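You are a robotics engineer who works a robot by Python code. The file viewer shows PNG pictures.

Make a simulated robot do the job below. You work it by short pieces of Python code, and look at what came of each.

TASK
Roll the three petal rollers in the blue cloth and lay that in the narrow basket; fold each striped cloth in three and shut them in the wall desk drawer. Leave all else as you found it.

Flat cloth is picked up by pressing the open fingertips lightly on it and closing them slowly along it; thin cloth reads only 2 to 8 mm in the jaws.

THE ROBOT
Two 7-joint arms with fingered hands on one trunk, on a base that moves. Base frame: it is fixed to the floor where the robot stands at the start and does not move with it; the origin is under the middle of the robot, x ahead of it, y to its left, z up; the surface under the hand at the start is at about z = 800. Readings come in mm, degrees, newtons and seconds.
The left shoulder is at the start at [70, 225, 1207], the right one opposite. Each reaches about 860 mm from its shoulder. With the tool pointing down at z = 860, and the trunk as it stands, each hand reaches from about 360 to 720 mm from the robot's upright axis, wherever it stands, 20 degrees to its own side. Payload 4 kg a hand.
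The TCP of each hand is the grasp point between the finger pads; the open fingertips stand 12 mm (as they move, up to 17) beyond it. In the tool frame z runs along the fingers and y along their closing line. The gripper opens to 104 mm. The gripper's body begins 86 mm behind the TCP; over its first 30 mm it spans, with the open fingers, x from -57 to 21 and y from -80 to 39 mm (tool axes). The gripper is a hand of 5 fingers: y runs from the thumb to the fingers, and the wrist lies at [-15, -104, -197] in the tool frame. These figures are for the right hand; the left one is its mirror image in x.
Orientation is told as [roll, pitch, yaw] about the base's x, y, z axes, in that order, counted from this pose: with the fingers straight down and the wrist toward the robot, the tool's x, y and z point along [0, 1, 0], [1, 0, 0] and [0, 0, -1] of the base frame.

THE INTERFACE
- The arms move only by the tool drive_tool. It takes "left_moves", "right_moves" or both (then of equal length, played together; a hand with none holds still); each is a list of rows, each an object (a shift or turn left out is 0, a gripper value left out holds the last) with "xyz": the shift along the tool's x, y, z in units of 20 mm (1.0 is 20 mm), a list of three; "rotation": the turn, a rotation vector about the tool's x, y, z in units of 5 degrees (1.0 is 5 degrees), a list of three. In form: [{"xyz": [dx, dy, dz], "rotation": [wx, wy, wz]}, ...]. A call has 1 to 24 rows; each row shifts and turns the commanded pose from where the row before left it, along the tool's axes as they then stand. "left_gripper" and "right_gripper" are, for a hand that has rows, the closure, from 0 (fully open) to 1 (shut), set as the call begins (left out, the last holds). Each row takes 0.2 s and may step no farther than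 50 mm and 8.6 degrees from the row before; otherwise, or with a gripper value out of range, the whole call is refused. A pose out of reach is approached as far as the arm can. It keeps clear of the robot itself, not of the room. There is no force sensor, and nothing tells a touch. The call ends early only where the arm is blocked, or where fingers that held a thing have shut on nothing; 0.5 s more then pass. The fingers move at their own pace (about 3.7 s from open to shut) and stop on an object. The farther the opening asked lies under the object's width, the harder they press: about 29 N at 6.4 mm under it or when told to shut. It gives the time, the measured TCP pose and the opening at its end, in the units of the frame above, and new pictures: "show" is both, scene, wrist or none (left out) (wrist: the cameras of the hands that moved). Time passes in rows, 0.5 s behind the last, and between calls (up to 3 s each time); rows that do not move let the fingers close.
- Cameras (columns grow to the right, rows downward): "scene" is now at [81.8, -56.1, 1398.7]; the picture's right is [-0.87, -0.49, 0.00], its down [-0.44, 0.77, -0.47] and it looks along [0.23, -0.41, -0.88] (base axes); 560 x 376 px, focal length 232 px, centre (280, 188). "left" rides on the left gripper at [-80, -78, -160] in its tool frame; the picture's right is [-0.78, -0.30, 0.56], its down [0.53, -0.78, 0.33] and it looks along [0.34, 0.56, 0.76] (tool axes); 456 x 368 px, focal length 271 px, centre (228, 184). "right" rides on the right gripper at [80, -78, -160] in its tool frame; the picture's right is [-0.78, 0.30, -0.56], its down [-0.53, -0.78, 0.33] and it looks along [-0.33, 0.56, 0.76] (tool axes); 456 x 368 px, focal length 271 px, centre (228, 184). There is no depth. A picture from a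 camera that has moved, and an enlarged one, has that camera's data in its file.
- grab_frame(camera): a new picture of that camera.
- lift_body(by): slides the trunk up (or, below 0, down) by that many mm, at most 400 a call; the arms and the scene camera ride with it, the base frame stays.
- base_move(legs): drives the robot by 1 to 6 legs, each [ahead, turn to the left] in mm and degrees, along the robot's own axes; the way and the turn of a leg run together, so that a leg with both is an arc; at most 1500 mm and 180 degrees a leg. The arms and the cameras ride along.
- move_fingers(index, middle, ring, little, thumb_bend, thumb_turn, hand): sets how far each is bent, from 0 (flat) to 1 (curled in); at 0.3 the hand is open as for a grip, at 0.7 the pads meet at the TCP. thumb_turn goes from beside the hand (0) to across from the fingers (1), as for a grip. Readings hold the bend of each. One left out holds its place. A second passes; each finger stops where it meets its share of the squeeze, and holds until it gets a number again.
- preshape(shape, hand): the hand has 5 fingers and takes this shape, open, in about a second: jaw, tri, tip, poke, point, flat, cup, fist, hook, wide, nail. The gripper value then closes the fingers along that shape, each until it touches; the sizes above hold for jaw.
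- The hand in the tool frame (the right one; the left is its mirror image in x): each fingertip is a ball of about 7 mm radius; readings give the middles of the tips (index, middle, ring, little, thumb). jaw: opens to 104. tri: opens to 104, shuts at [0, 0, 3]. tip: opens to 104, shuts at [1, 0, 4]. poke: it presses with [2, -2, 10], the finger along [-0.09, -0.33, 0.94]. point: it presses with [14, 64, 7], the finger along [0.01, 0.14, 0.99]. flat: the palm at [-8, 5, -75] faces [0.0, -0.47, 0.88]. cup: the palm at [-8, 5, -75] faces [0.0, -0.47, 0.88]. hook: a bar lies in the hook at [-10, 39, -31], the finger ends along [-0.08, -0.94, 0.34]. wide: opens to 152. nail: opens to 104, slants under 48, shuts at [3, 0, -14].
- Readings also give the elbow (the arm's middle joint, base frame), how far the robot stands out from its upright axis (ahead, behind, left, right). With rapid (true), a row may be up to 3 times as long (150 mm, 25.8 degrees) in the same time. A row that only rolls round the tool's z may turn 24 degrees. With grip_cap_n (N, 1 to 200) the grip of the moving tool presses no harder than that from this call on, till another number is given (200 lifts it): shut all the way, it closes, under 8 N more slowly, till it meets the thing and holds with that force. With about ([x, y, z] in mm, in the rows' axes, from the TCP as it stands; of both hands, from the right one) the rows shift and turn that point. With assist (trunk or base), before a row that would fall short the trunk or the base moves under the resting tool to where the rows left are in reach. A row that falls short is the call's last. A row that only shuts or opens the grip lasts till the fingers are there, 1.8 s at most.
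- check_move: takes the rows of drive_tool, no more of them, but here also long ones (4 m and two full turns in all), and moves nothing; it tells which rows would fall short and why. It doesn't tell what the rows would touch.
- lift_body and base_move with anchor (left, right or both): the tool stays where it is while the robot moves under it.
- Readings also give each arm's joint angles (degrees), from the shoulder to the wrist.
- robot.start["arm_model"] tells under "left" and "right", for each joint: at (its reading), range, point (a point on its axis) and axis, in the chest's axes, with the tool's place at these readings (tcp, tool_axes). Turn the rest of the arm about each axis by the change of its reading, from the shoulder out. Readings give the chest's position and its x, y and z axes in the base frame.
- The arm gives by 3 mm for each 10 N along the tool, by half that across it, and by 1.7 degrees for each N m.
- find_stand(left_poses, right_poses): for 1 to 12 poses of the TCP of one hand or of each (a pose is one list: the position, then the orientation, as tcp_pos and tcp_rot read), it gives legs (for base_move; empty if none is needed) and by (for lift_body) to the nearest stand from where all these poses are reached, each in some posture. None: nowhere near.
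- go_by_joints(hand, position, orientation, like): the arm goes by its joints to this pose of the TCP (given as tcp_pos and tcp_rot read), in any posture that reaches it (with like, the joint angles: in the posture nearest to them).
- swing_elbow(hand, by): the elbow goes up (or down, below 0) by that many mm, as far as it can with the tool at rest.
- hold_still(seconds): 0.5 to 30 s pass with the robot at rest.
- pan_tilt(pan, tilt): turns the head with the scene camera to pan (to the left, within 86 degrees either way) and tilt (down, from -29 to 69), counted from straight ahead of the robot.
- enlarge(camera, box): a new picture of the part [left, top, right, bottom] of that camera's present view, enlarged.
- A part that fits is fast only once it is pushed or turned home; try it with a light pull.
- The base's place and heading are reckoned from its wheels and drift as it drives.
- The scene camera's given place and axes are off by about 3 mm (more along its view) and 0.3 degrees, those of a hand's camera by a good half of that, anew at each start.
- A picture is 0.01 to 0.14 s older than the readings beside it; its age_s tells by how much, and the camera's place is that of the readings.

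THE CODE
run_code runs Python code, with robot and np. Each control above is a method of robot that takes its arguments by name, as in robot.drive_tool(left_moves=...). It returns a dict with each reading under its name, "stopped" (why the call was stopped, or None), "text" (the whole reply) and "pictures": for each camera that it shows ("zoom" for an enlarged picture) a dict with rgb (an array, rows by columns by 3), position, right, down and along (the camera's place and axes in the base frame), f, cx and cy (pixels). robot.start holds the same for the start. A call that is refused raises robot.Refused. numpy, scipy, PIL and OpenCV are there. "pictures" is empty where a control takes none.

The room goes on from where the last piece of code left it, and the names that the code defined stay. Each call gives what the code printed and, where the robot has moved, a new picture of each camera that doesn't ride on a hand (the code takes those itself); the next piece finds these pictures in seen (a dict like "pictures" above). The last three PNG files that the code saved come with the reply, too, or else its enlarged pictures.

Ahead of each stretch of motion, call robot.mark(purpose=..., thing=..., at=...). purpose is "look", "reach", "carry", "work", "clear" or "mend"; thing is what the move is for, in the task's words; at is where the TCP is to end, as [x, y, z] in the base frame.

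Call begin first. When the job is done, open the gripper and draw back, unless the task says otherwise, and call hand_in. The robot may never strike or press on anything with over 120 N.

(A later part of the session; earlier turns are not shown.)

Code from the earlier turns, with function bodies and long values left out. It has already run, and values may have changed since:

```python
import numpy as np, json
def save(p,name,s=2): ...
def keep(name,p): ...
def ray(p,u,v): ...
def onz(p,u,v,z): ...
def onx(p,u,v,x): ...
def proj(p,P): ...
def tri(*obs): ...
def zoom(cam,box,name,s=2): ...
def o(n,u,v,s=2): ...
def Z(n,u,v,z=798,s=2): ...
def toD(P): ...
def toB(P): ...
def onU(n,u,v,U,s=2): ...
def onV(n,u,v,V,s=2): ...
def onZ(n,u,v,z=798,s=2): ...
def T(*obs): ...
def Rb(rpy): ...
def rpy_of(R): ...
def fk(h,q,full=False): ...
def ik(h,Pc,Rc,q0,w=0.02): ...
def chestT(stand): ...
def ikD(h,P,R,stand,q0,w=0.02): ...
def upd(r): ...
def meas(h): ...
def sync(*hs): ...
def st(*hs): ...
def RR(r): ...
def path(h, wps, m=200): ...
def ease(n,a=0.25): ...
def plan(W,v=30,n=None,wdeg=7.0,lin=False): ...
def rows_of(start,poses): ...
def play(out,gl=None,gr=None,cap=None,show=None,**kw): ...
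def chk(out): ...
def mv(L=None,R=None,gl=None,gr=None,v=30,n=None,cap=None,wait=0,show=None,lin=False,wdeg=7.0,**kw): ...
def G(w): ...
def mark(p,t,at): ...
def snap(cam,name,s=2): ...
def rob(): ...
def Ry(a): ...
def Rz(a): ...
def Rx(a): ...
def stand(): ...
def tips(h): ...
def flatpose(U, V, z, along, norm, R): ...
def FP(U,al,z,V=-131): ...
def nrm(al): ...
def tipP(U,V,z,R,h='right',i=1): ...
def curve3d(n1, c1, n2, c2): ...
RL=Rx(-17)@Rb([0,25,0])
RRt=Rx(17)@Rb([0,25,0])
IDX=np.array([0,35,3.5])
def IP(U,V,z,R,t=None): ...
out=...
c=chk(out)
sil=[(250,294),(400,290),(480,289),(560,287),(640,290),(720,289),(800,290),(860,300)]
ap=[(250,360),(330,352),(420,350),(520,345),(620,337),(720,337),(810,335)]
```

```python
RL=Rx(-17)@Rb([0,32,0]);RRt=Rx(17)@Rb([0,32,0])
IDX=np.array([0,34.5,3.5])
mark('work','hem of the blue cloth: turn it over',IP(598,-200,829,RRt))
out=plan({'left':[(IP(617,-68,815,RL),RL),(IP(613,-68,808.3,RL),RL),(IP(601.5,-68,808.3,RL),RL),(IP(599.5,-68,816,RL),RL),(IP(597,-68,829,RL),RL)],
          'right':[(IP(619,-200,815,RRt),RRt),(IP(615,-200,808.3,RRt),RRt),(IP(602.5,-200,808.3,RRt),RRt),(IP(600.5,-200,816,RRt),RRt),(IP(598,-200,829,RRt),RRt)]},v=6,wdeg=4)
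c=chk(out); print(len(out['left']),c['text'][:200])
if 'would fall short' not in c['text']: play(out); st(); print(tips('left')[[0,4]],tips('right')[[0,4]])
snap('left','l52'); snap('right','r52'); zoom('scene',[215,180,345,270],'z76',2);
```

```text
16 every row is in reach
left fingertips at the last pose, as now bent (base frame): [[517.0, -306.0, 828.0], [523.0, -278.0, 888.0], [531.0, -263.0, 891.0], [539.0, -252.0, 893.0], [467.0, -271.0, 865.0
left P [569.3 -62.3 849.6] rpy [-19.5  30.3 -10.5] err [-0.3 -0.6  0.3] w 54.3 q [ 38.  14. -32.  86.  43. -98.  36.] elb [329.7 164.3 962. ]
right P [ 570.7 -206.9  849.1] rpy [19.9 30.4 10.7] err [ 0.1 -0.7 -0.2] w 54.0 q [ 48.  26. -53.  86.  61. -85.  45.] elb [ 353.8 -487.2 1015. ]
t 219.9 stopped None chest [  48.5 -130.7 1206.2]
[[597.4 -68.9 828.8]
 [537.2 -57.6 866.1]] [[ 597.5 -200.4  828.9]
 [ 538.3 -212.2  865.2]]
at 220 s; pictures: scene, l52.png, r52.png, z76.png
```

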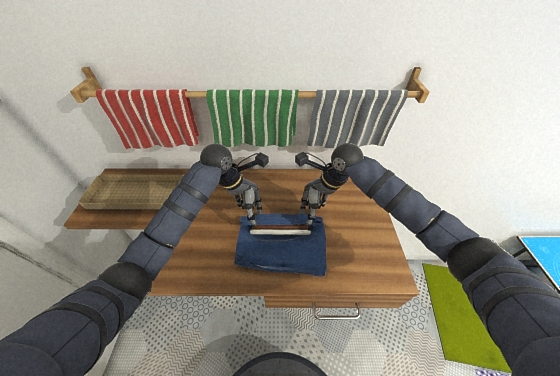

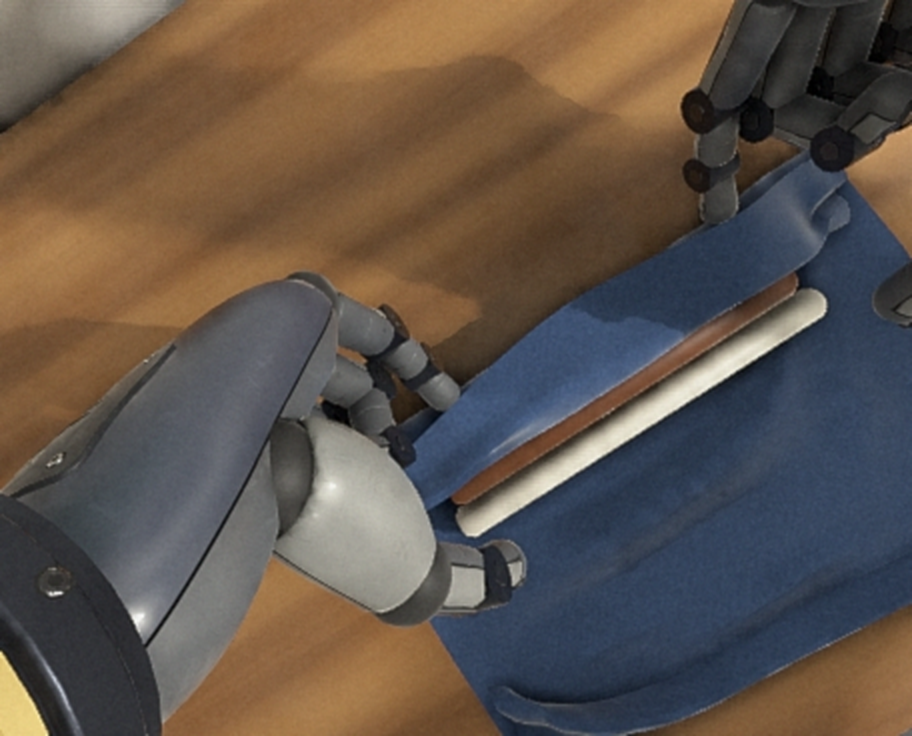

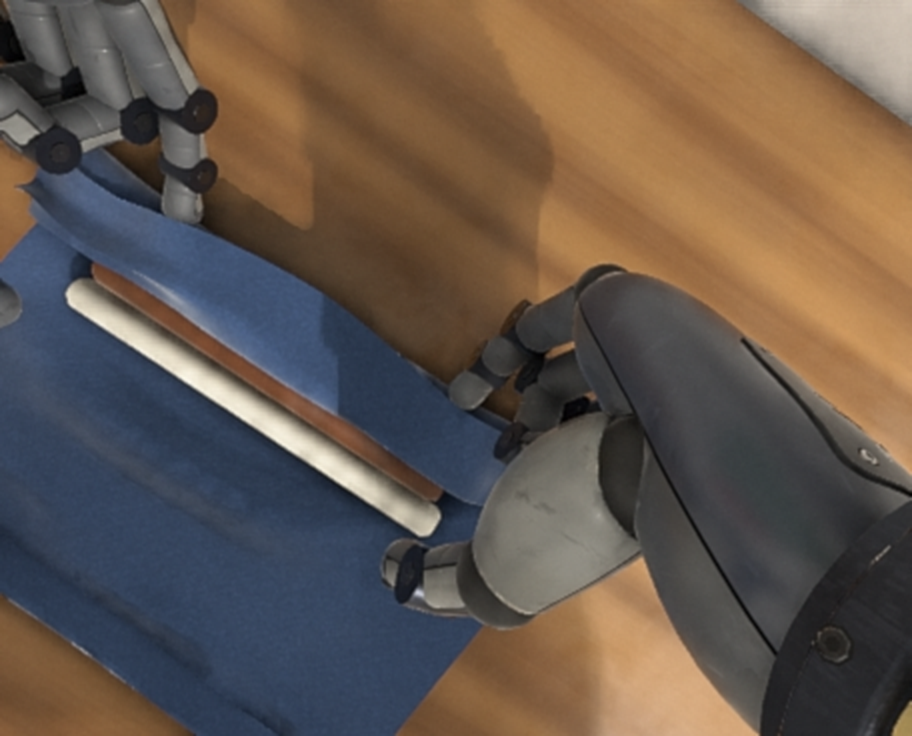

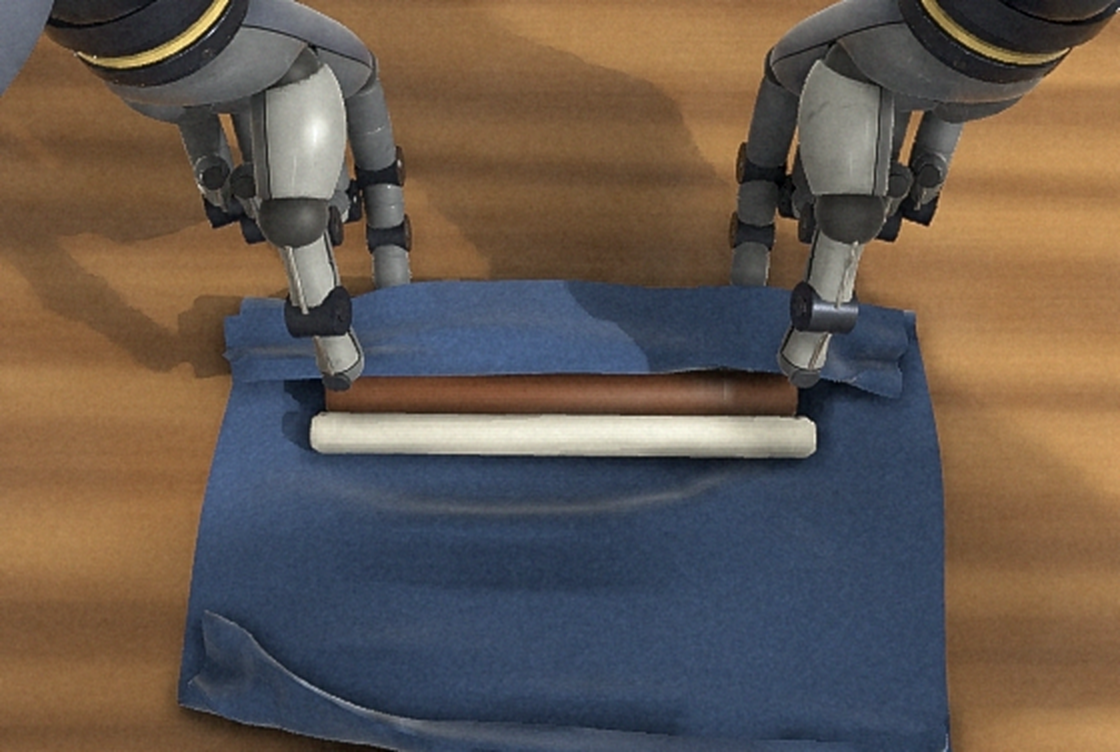

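```python
RL2=Rx(-17)@Rb([0,20,0]);RR2=Rx(17)@Rb([0,20,0])
mark('work','hem of the blue cloth: turn it over',IP(560,-200,834,RR2))
mv(L=[(IP(591,-68,834,RL),RL),(IP(578,-68,836,RL),RL),(IP(558,-68,834,RL2),RL2)],R=[(IP(592,-200,834,RRt),RRt),(IP(578,-200,836,RRt),RRt),(IP(558,-200,834,RR2),RR2)],v=8,wdeg=4); st()
snap('left','l53'); snap('right','r53'); zoom('scene',[215,180,345,270],'z77',2);
```

```text
left P [526.1 -64.4 848.6] rpy [-17.8  19.   -6.2] err [-0.7 -0.8  0.2] w 54.3 q [ 26.  19. -33. 107.  34. -93.  44.] elb [272.3 192.4 932. ]
right P [ 526.3 -205.2  848.1] rpy [18.  19.4  6.1] err [-0.4 -0.7 -0.3] w 54.0 q [ 41.  34. -54. 107.  48. -79.  58.] elb [ 311.7 -527.9 1001. ]
t 222.4 stopped None chest [  48.4 -130.6 1207.3]
at 222 s; pictures: scene, l53.png, r53.png, z77.png
```

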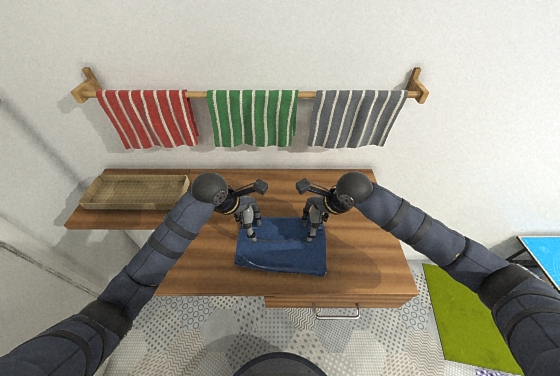

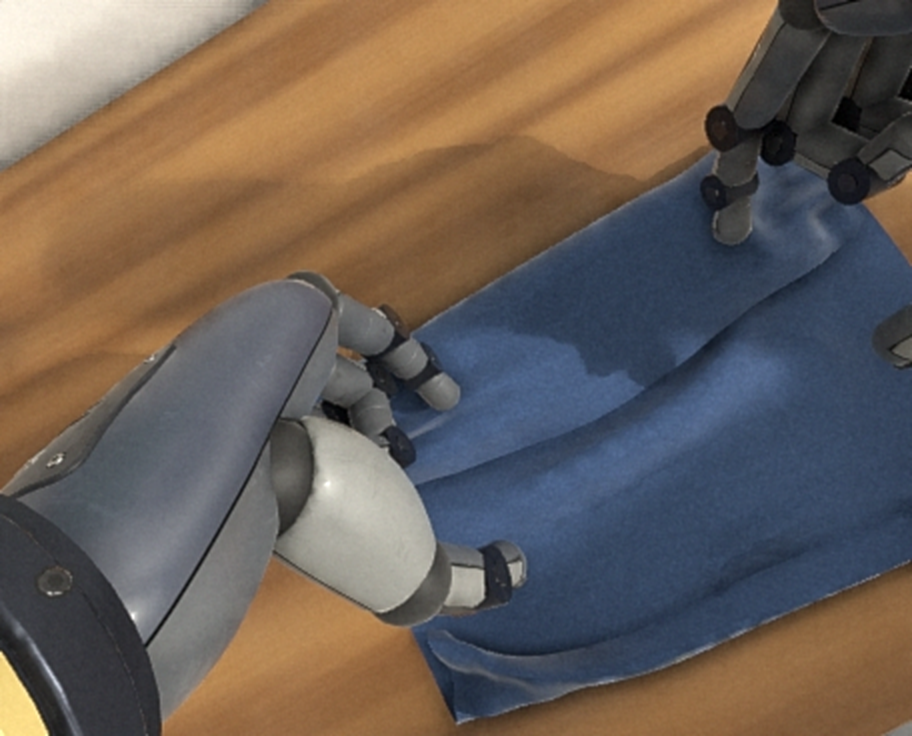

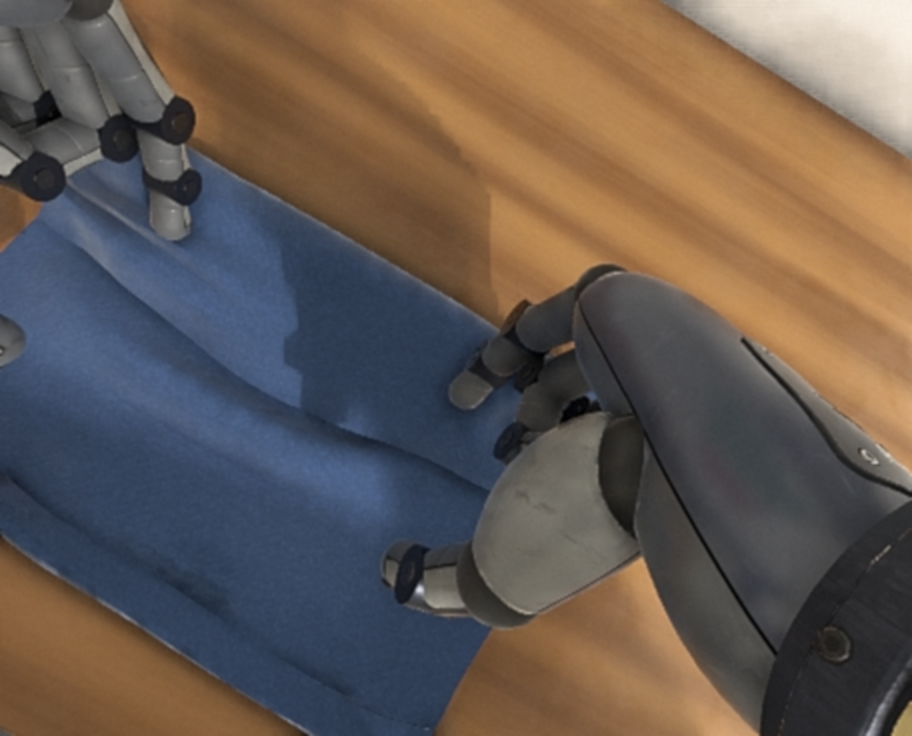

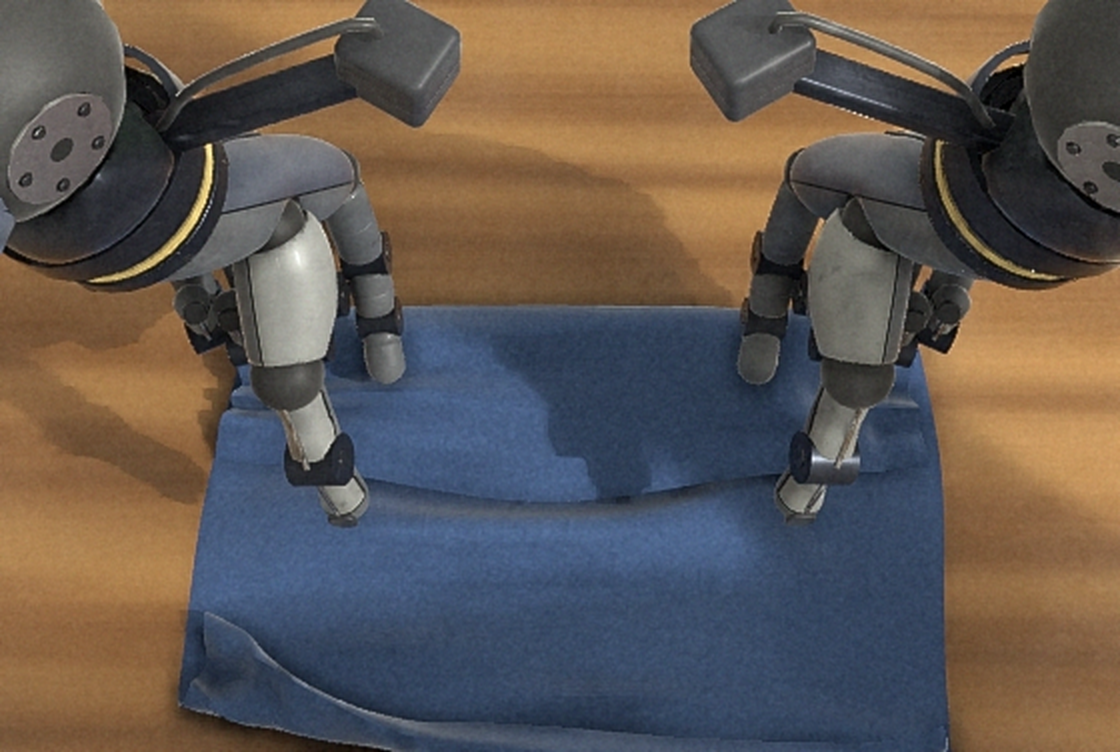

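```python
st('left'); st('right')
zoom('scene',[190,150,410,310],'z80')
snap('left','l80'); snap('right','r80')
```

```text
left P [526.1 -64.4 848.6] rpy [-17.8  19.   -6.2] err [-0.7 -0.8  0.2] w 54.3 q [ 26.  19. -33. 107.  34. -93.  44.] elb [272.3 192.4 932. ]
t 222.4 stopped None chest [  48.4 -130.6 1207.3]
right P [ 526.3 -205.2  848.1] rpy [18.  19.4  6.1] err [-0.4 -0.7 -0.3] w 54.0 q [ 41.  34. -54. 107.  48. -79.  58.] elb [ 311.7 -527.9 1001. ]
t 222.4 stopped None chest [  48.4 -130.6 1207.3]
at 222 s; pictures: z80.png, l80.png, r80.png
```

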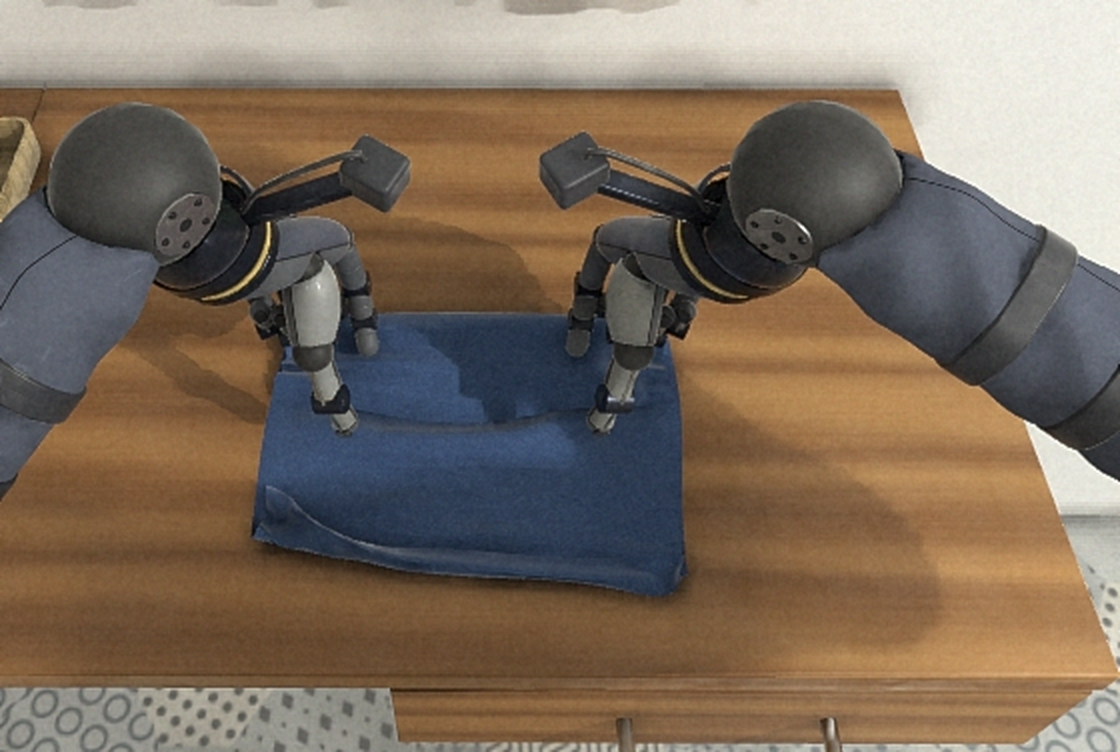

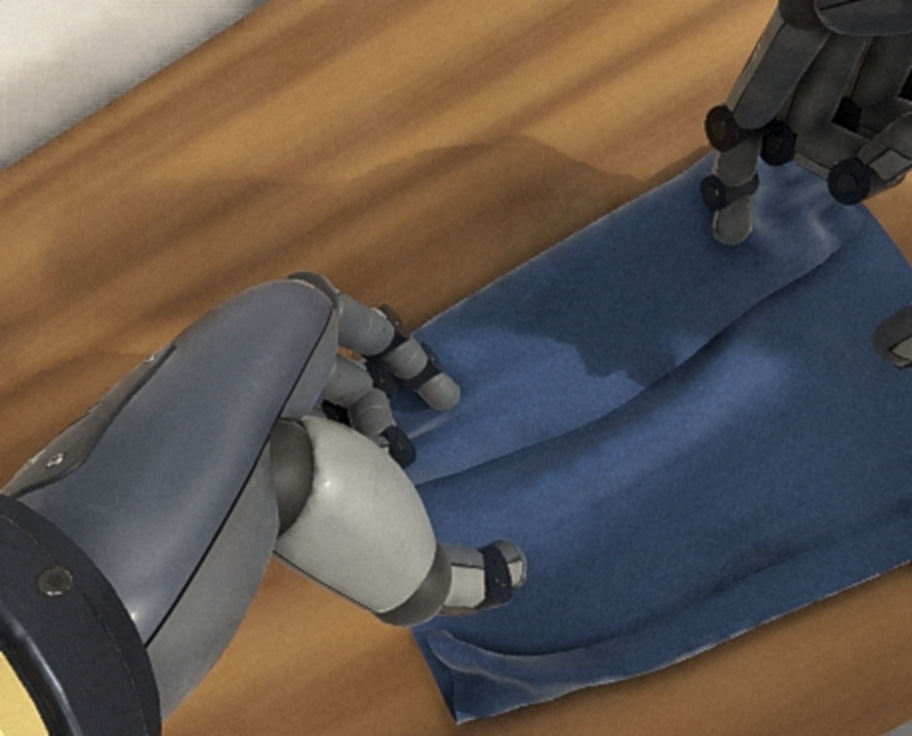

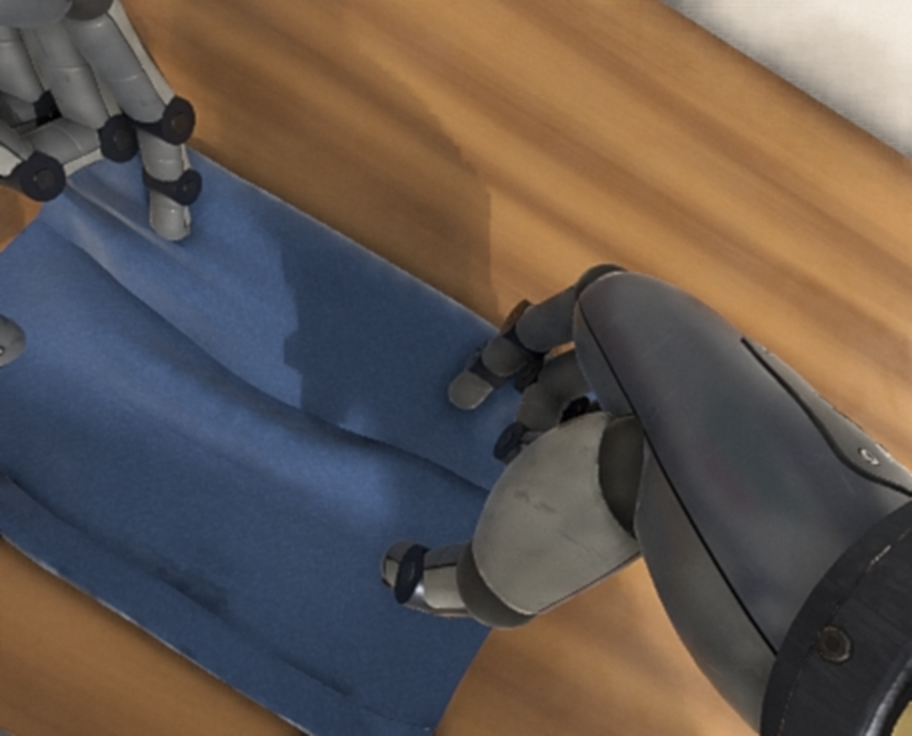

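```python
for p in [(252,538),(266,486),(350,545),(450,575),(560,585),(668,597),(686,575),(470,555),(640,555),(380,313),(660,315),(460,428),(280,372),(680,390)]:
    print(p,onZ('z80',*p,803).round(0))
print('dogear tip',T(o('z80',267,486),o('l80',430,630)))
print('fold corner',T(o('z80',252,538),o('l80',457,722)))
zoom('scene',[232,228,342,288],'z81')
zoom('left',[180,270,330,368],'l81')
```

```text
(252, 538) [446.  -4. 803.]
(266, 486) [479.  -9. 803.]
(350, 545) [442. -62. 803.]
(450, 575) [ 425. -120.  803.]
(560, 585) [ 419. -183.  803.]
(668, 597) [ 413. -243.  803.]
(686, 575) [ 425. -255.  803.]
(470, 555) [ 437. -132.  803.]
(640, 555) [ 437. -230.  803.]
(380, 313) [605. -70. 803.]
(660, 315) [ 604. -261.  803.]
(460, 428) [ 518. -125.  803.]
(280, 372) [559.  -8. 803.]
(680, 390) [ 546. -267.  803.]
dogear tip (array([480.4,  -9.9, 798.9]), [1.3, 1.9])
fold corner (array([445.9,  -5.7, 803.4]), [1.0, 1.4])
at 222 s; pictures: z81.png, l81.png
```

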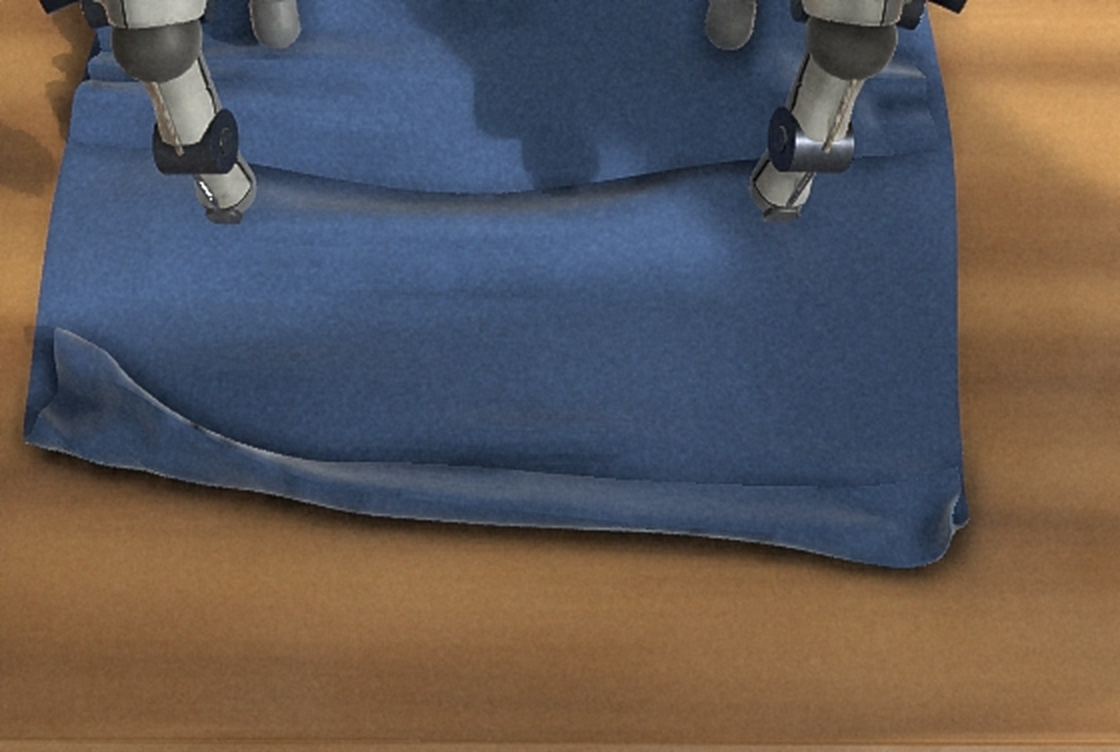

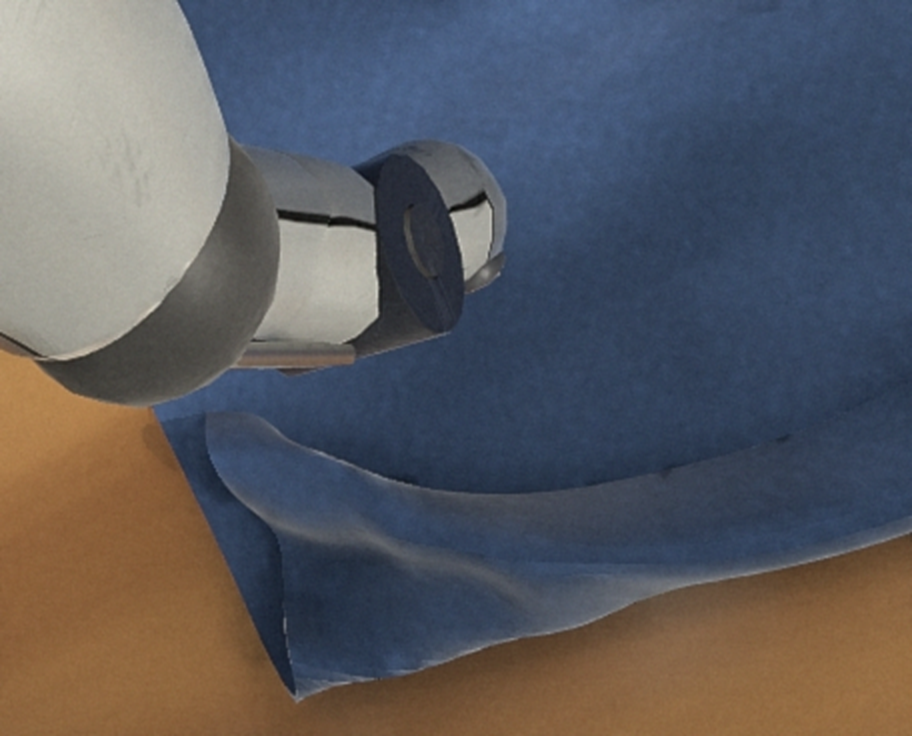

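```python
for p in [(55,330),(110,355),(180,415),(290,457),(25,442),(150,472),(900,485),(900,568),(960,525)]:
    print(p,onZ('z81',*p,805).round(0))
RL=Rx(-12)@Rb([0,18,0]); RR=Rx(8)@Rb([0,-1,5])
mark('work','blue cloth',IP(440,-20,809.5,RL))
L=[(IP(500,-32,838,RL),RL),(IP(472,-20,820,RL),RL),(IP(469,-20,809.5,RL),RL)]
R=[(np.array([470,-228,850.]),Rx(12)@Rb([0,8,3])),(np.array([432,-239,838.]),RR),(np.array([426,-240,828.]),RR)]
out=plan({'left':L,'right':R},v=22); print(len(out['left'])); print(chk(out)['text'][:500])
```

```text
(55, 330) [478.  -9. 805.]
(110, 355) [470. -25. 805.]
(180, 415) [453. -46. 805.]
(290, 457) [441. -76. 805.]
(25, 442) [445.  -5. 805.]
(150, 472) [437. -39. 805.]
(900, 485) [ 434. -238.  805.]
(900, 568) [ 412. -236.  805.]
(960, 525) [ 424. -253.  805.]
Traceback (most recent call last):
  File "code84", line 7, in <module>
    out=plan({'left':L,'right':R},v=22); print(len(out['left'])); print(chk(out)['text'][:500])
  File "code8", line 29, in plan
    info={h:path(h,w) for h,w in W.items()}
            ~~~~^^^^^
  File "code8", line 22, in path
    for w in wps: Rs.append(Rs[-1] if len(w)<2 or w[1] is None else RR(w[1]))
                                                                    ~~^^^^^^
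TypeError: 'numpy.ndarray' object is not callable
at 222 s; pictures: none, as the robot has not moved
```

```python
def RR(r):
    r=np.array(r,float); return Rb(r) if r.shape==(3,) else r
rl=Rx(-12)@Rb([0,18,0]); rr=Rx(8)@Rb([0,-1,5])
wl=[(IP(500,-32,838,rl),rl),(IP(470,-18,820,rl),rl),(IP(467,-18,809.5,rl),rl)]
wr=[(np.array([470,-228,850.]),Rx(12)@Rb([0,8,3])),(np.array([432,-239,838.]),rr),(np.array([426,-240,828.]),rr)]
out=plan({'left':wl,'right':wr},v=22); print(len(out['left'])); print(chk(out)['text'][:500])
```

```text
7
every row is in reach
left fingertips at the last pose, as now bent (base frame): [[419.0, -207.0, 808.0], [408.0, -179.0, 867.0], [415.0, -163.0, 872.0], [421.0, -151.0, 875.0], [359.0, -175.0, 831.0]]
right fingertips at the last pose, as now bent (base frame): [[324.0, -404.0, 825.0], [281.0, -406.0, 873.0], [273.0, -421.0, 879.0], [268.0, -433.0, 884.0], [258.0, -381.0, 824.0]]
at 222 s; pictures: scene
```

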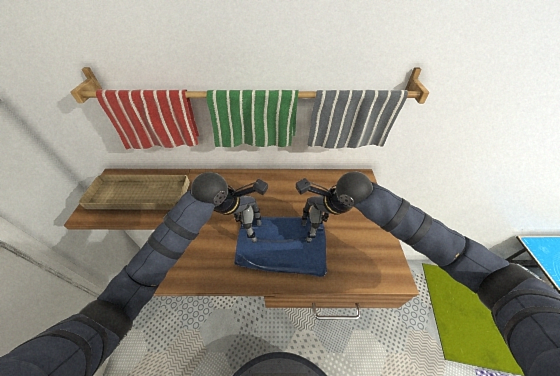

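```python
play(out,gr=G(34))
mv(L=[(IP(436,-18,809.5,rl),rl)],n=5)
st('left'); st('right'); print(tips('left').round(1))
zoom('scene',[232,228,342,288],'z82'); snap('right','r82'); zoom('left',[160,150,330,300],'l82')
```

```text
left P [404.  -16.1 823.2] rpy [-12.5  17.3  -4. ] err [-0.3 -1.   0. ] w 56.2 q [  7.  31. -33. 130.  26. -92.  50.] elb [167.8 257.5 924. ]
t 226.5 stopped None chest [  48.4 -130.7 1207.5]
right P [ 426.6 -240.3  828. ] rpy [ 8.  -1.6  4.9] err [ 0.6 -0.3  0. ] w 36.2 q [ 23.  47. -64. 135.   7. -77.  73.] elb [ 219.6 -584.2  992. ]
t 226.5 stopped None chest [  48.4 -130.7 1207.5]
[[435.8 -20.4 809.6]
 [414.4   2.2 867. ]
 [414.6  19.7 872.5]
 [415.1  32.5 875. ]
 [368.7 -14.5 831.8]]
at 226 s; pictures: scene, z82.png, r82.png, l82.png
```

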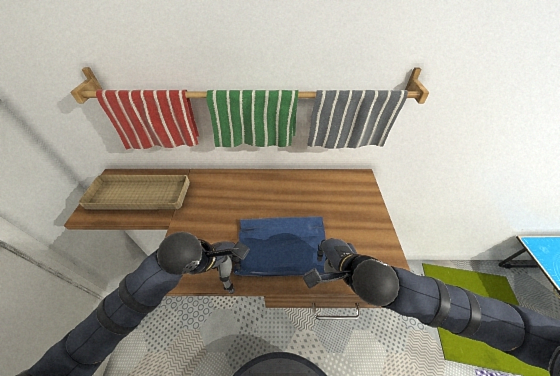

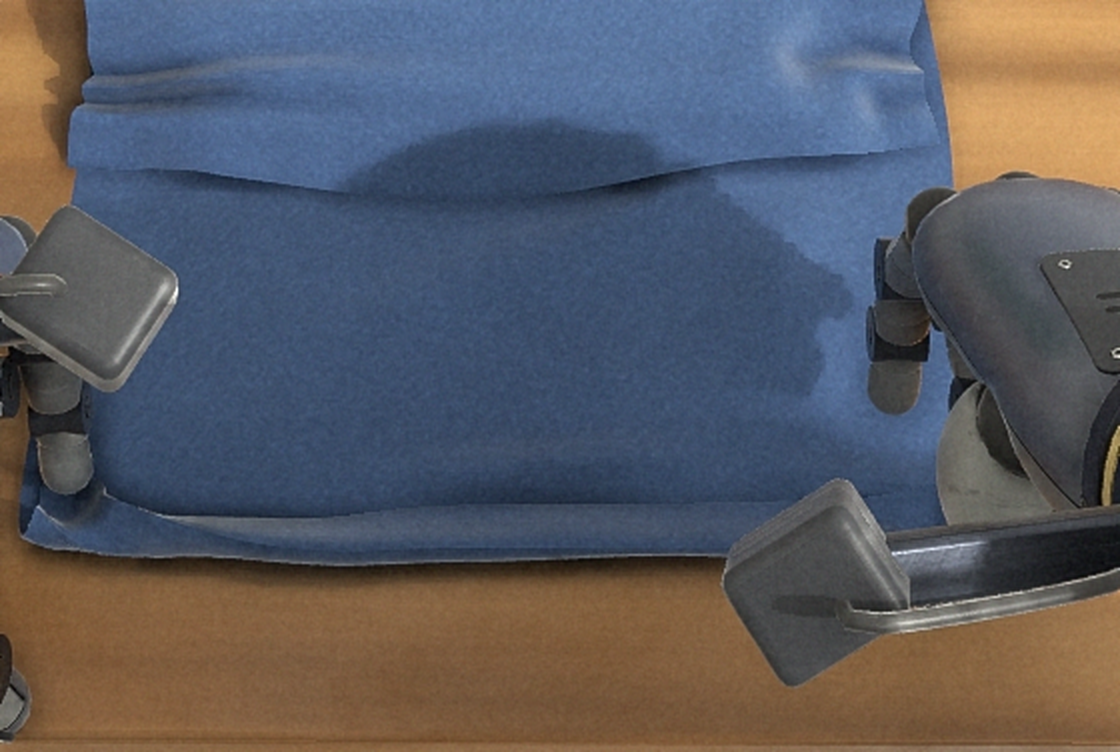

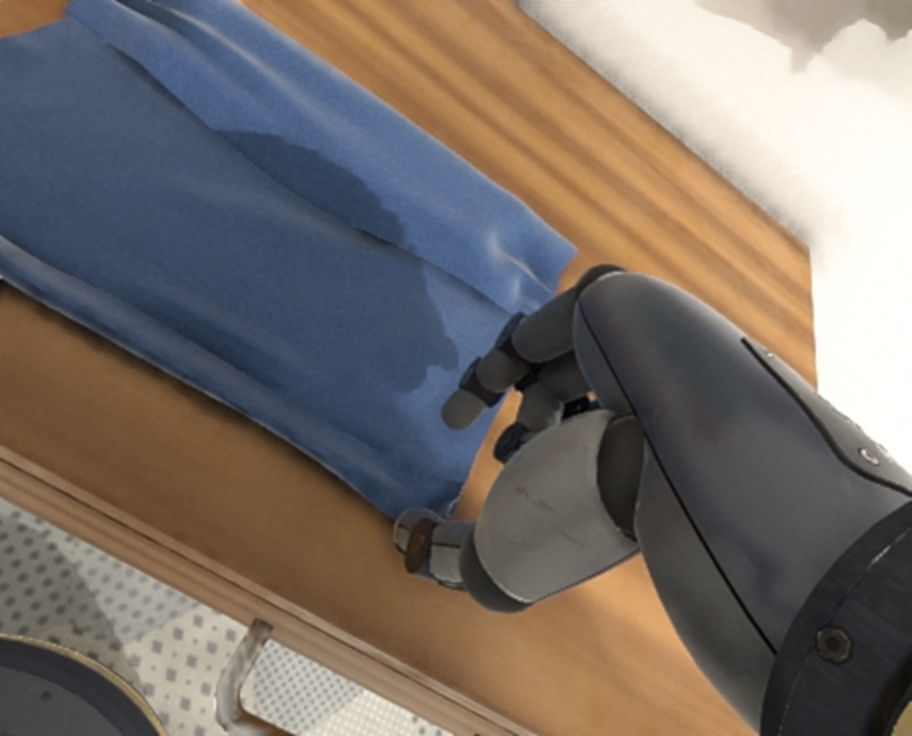

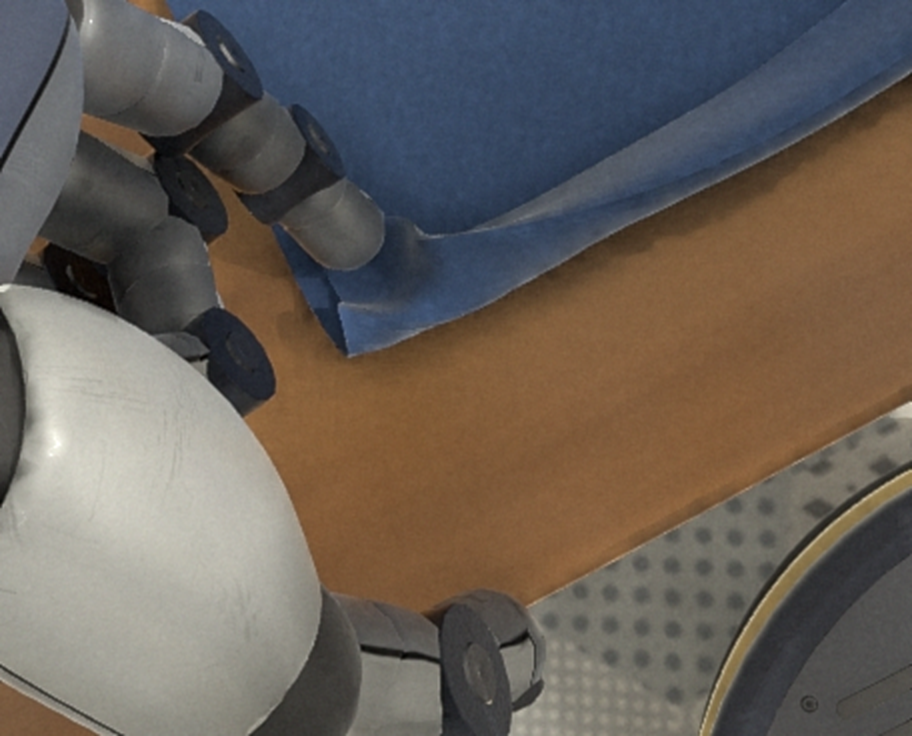

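```python
rl=Rx(-8)@Rb([0,-2,-5]); rr=Rx(8)@Rb([0,-2.5,5])
mark('reach','blue cloth',[428,-20,810])
mv(L=[(np.array([411,-18.5,811.]),rl)],R=[(np.array([416,-241,820.]),rr),(np.array([412,-241,810.5]),rr)],gl=G(36),n=5)
print(tips('left').round(1)[[0,4]]); print(tips('right').round(1)[[0,4]])
mv(L=[(np.array([427,-20,810.]),rl)],R=[(np.array([426,-240,810.]),rr)],gl=1,gr=1,n=7,wait=2,cap=18)
st('left'); st('right'); print(tips('left').round(1)[[0,4]]); print(tips('right').round(1)[[0,4]])
zoom('scene',[222,218,352,298],'z83'); zoom('right',[150,170,330,314],'r83'); zoom('left',[150,170,330,314],'l83')
```

```text
[[435.1 -21.4 810.6]
 [389.  -17.  809.7]]
[[ 436.4 -239.6  810.9]
 [ 389.1 -242.8  808.3]]
left P [424.4 -21.4 813.6] rpy [-8.  -3.  -4.8] err [-2.6 -1.4  3.6] w 0.0 q [ -1.  33. -39. 133.   1. -75.  50.] elb [126.9 265.6 925. ]
t 230.2 stopped None chest [  46.6 -130.7 1207.6]
right P [ 425.2 -240.3  813. ] rpy [ 7.9 -3.3  4.9] err [-0.8 -0.3  3. ] w 0.0 q [ 20.  47. -64. 133.   2. -74.  74.] elb [ 209.7 -584.2  987. ]
t 230.2 stopped None chest [  46.6 -130.7 1207.6]
[[428.2 -24.3 809.8]
 [415.2 -21.3 809.2]]
[[ 430.6 -237.8  808.4]
 [ 419.1 -240.4  807.8]]
at 231 s; pictures: scene, z83.png, r83.png, l83.png
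```

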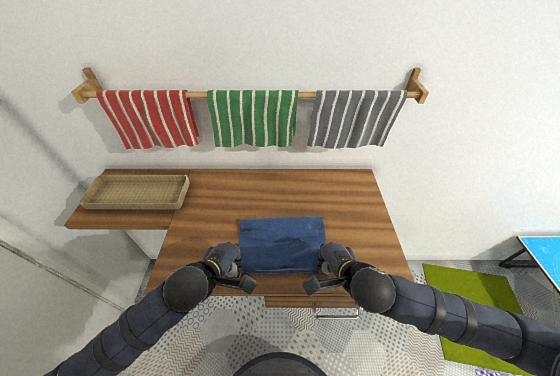

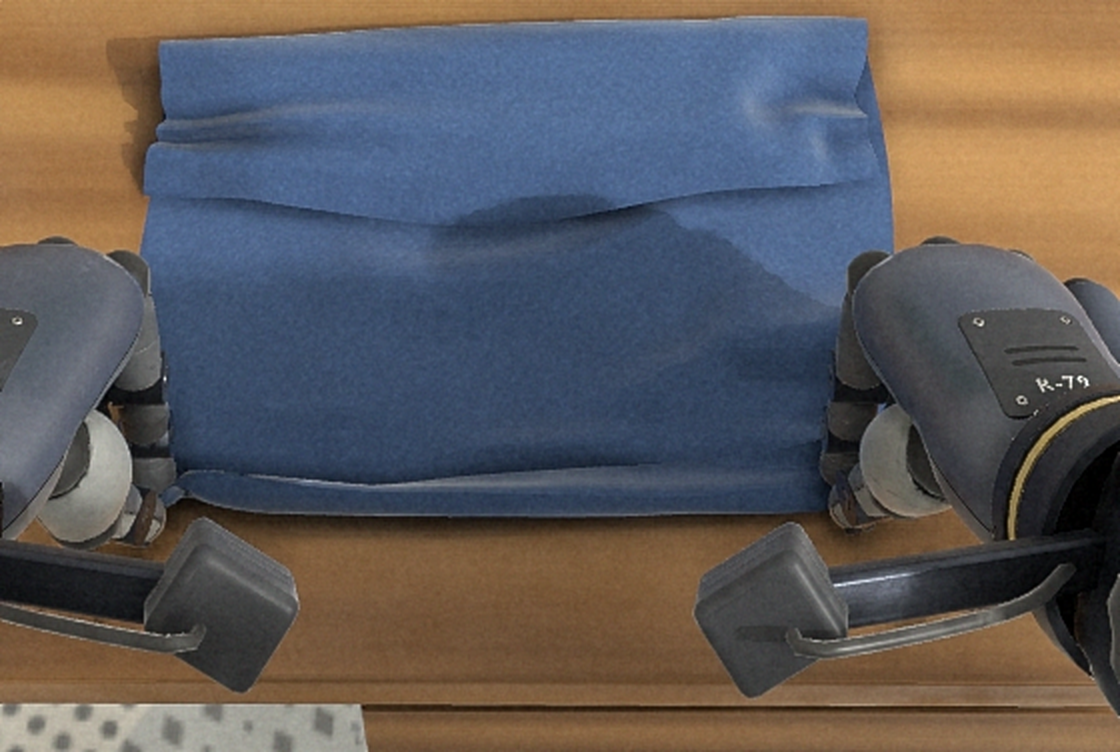

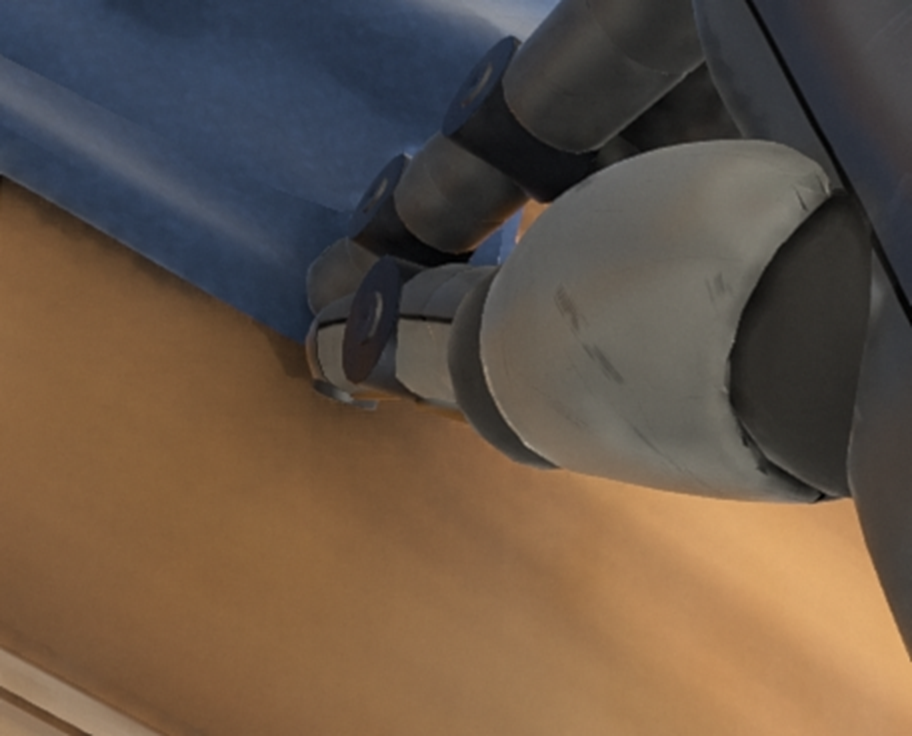

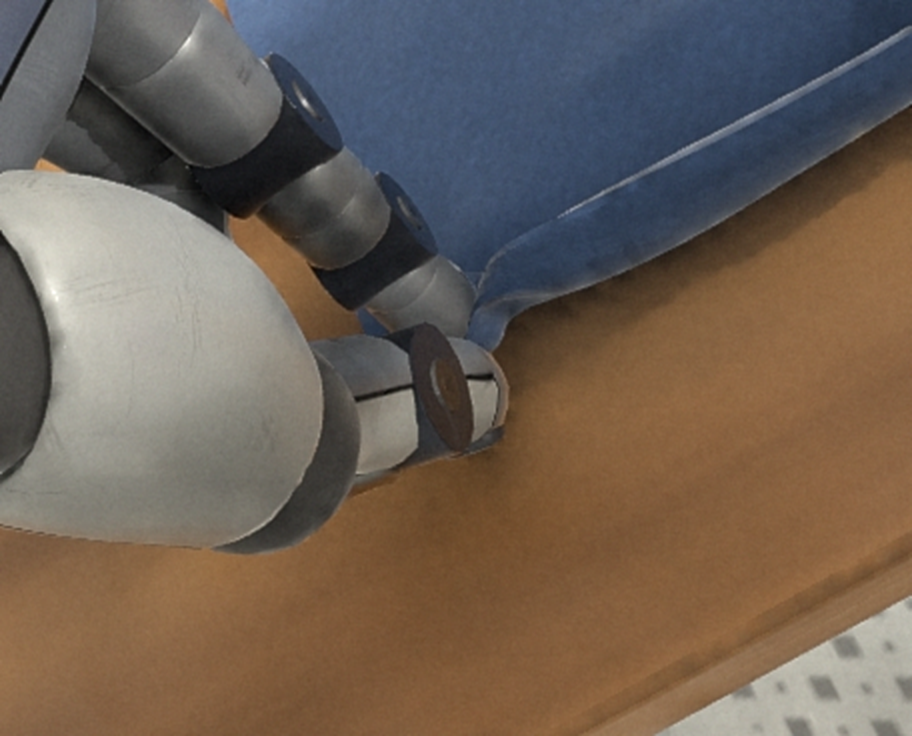

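```python
mark('work','blue cloth',[440,-20,845])
mv(L=[(np.array([432,-22,838.]),rl)],R=[(np.array([432,-239,838.]),rr)],n=4)
st('left'); st('right')
zoom('scene',[222,218,352,298],'z84'); zoom('right',[120,140,330,308],'r84'); zoom('left',[126,140,336,308],'l84')
```

```text
left P [431.2 -22.4 838.1] rpy [-7.9 -2.8 -4.7] err [-0.8 -0.4  0.1] w 0.0 q [  2.  33. -39. 135.   4. -80.  50.] elb [144.7 262.6 924. ]
t 232.2 stopped None chest [  48.4 -130.7 1207.1]
right P [ 432.2 -240.2  838. ] rpy [ 7.9 -3.3  4.9] err [ 0.2 -1.2  0. ] w 0.0 q [ 23.  47. -62. 136.   6. -78.  72.] elb [ 220.5 -583.8  991. ]
t 232.2 stopped None chest [  48.4 -130.7 1207.1]
at 233 s; pictures: scene, z84.png, r84.png, l84.png
```

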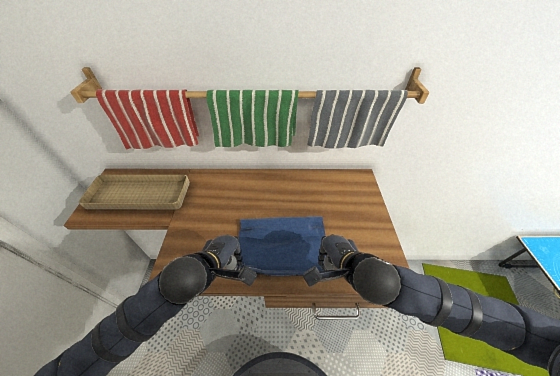

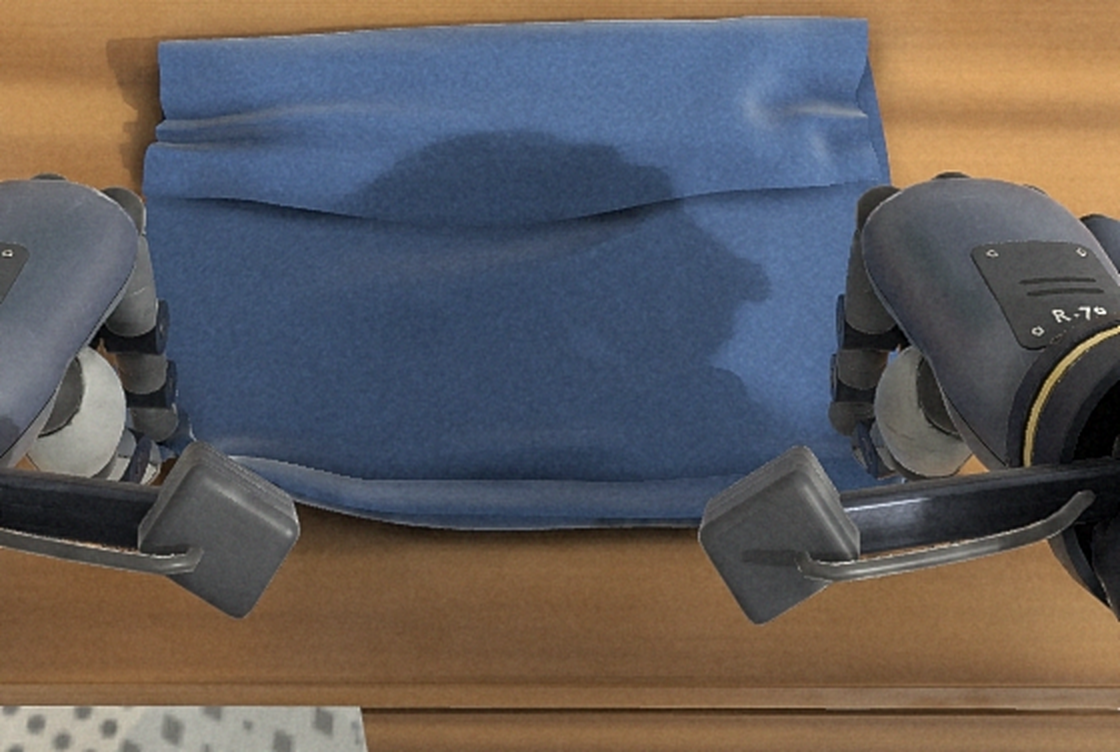

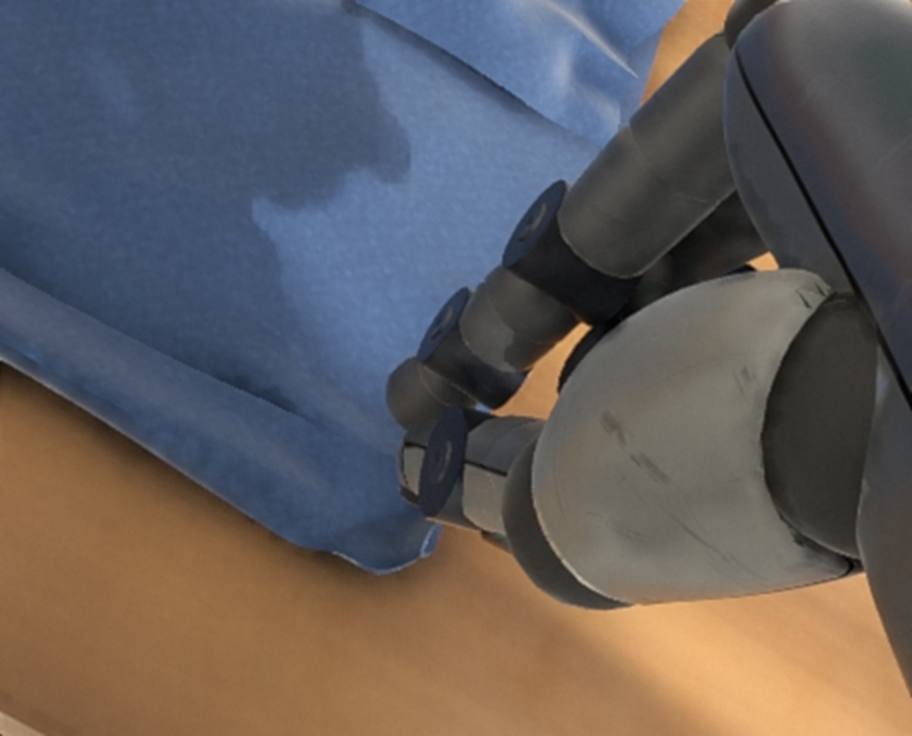

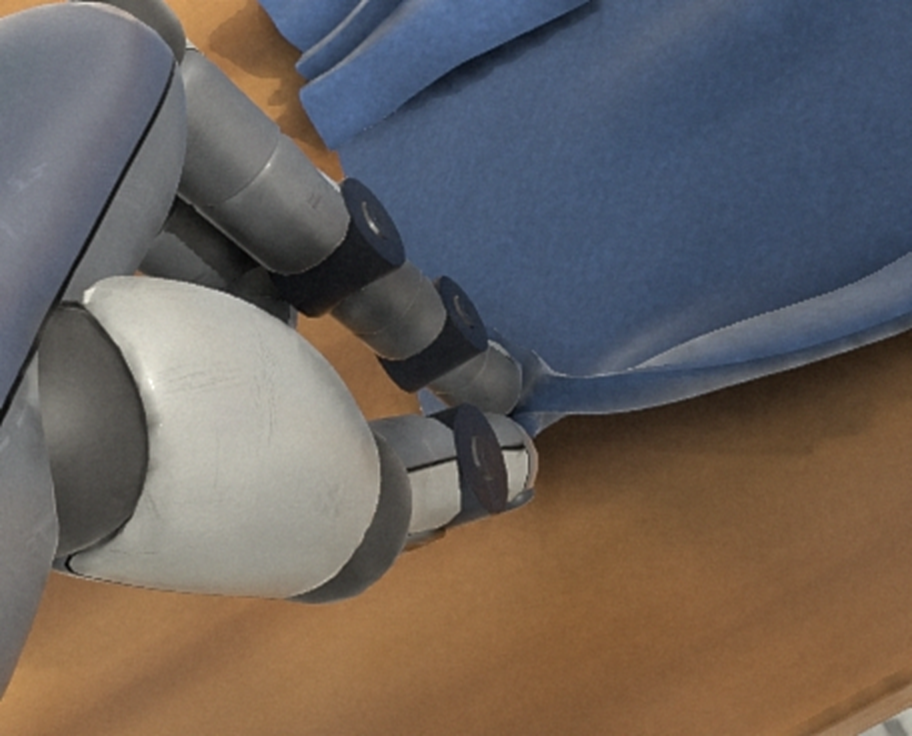

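```python
zoom('right',[170,215,245,290],'r85'); zoom('scene',[290,250,350,290],'z85'); snap('left','l85')
for p in [(380,572),(435,530),(300,545),(250,517),(0,360),(0,265),(290,408),(200,370)]:
    print(p,onZ('r84',*p,804).round(0))
```

```text
(380, 572) [ 418. -251.  804.]
(435, 530) [ 430. -258.  804.]
(300, 545) [ 414. -236.  804.]
(250, 517) [ 414. -226.  804.]
(0, 360) [ 416. -176.  804.]
(0, 265) [ 430. -167.  804.]
(290, 408) [ 436. -223.  804.]
(200, 370) [ 433. -205.  804.]
at 233 s; pictures: r85.png, z85.png, l85.png
```

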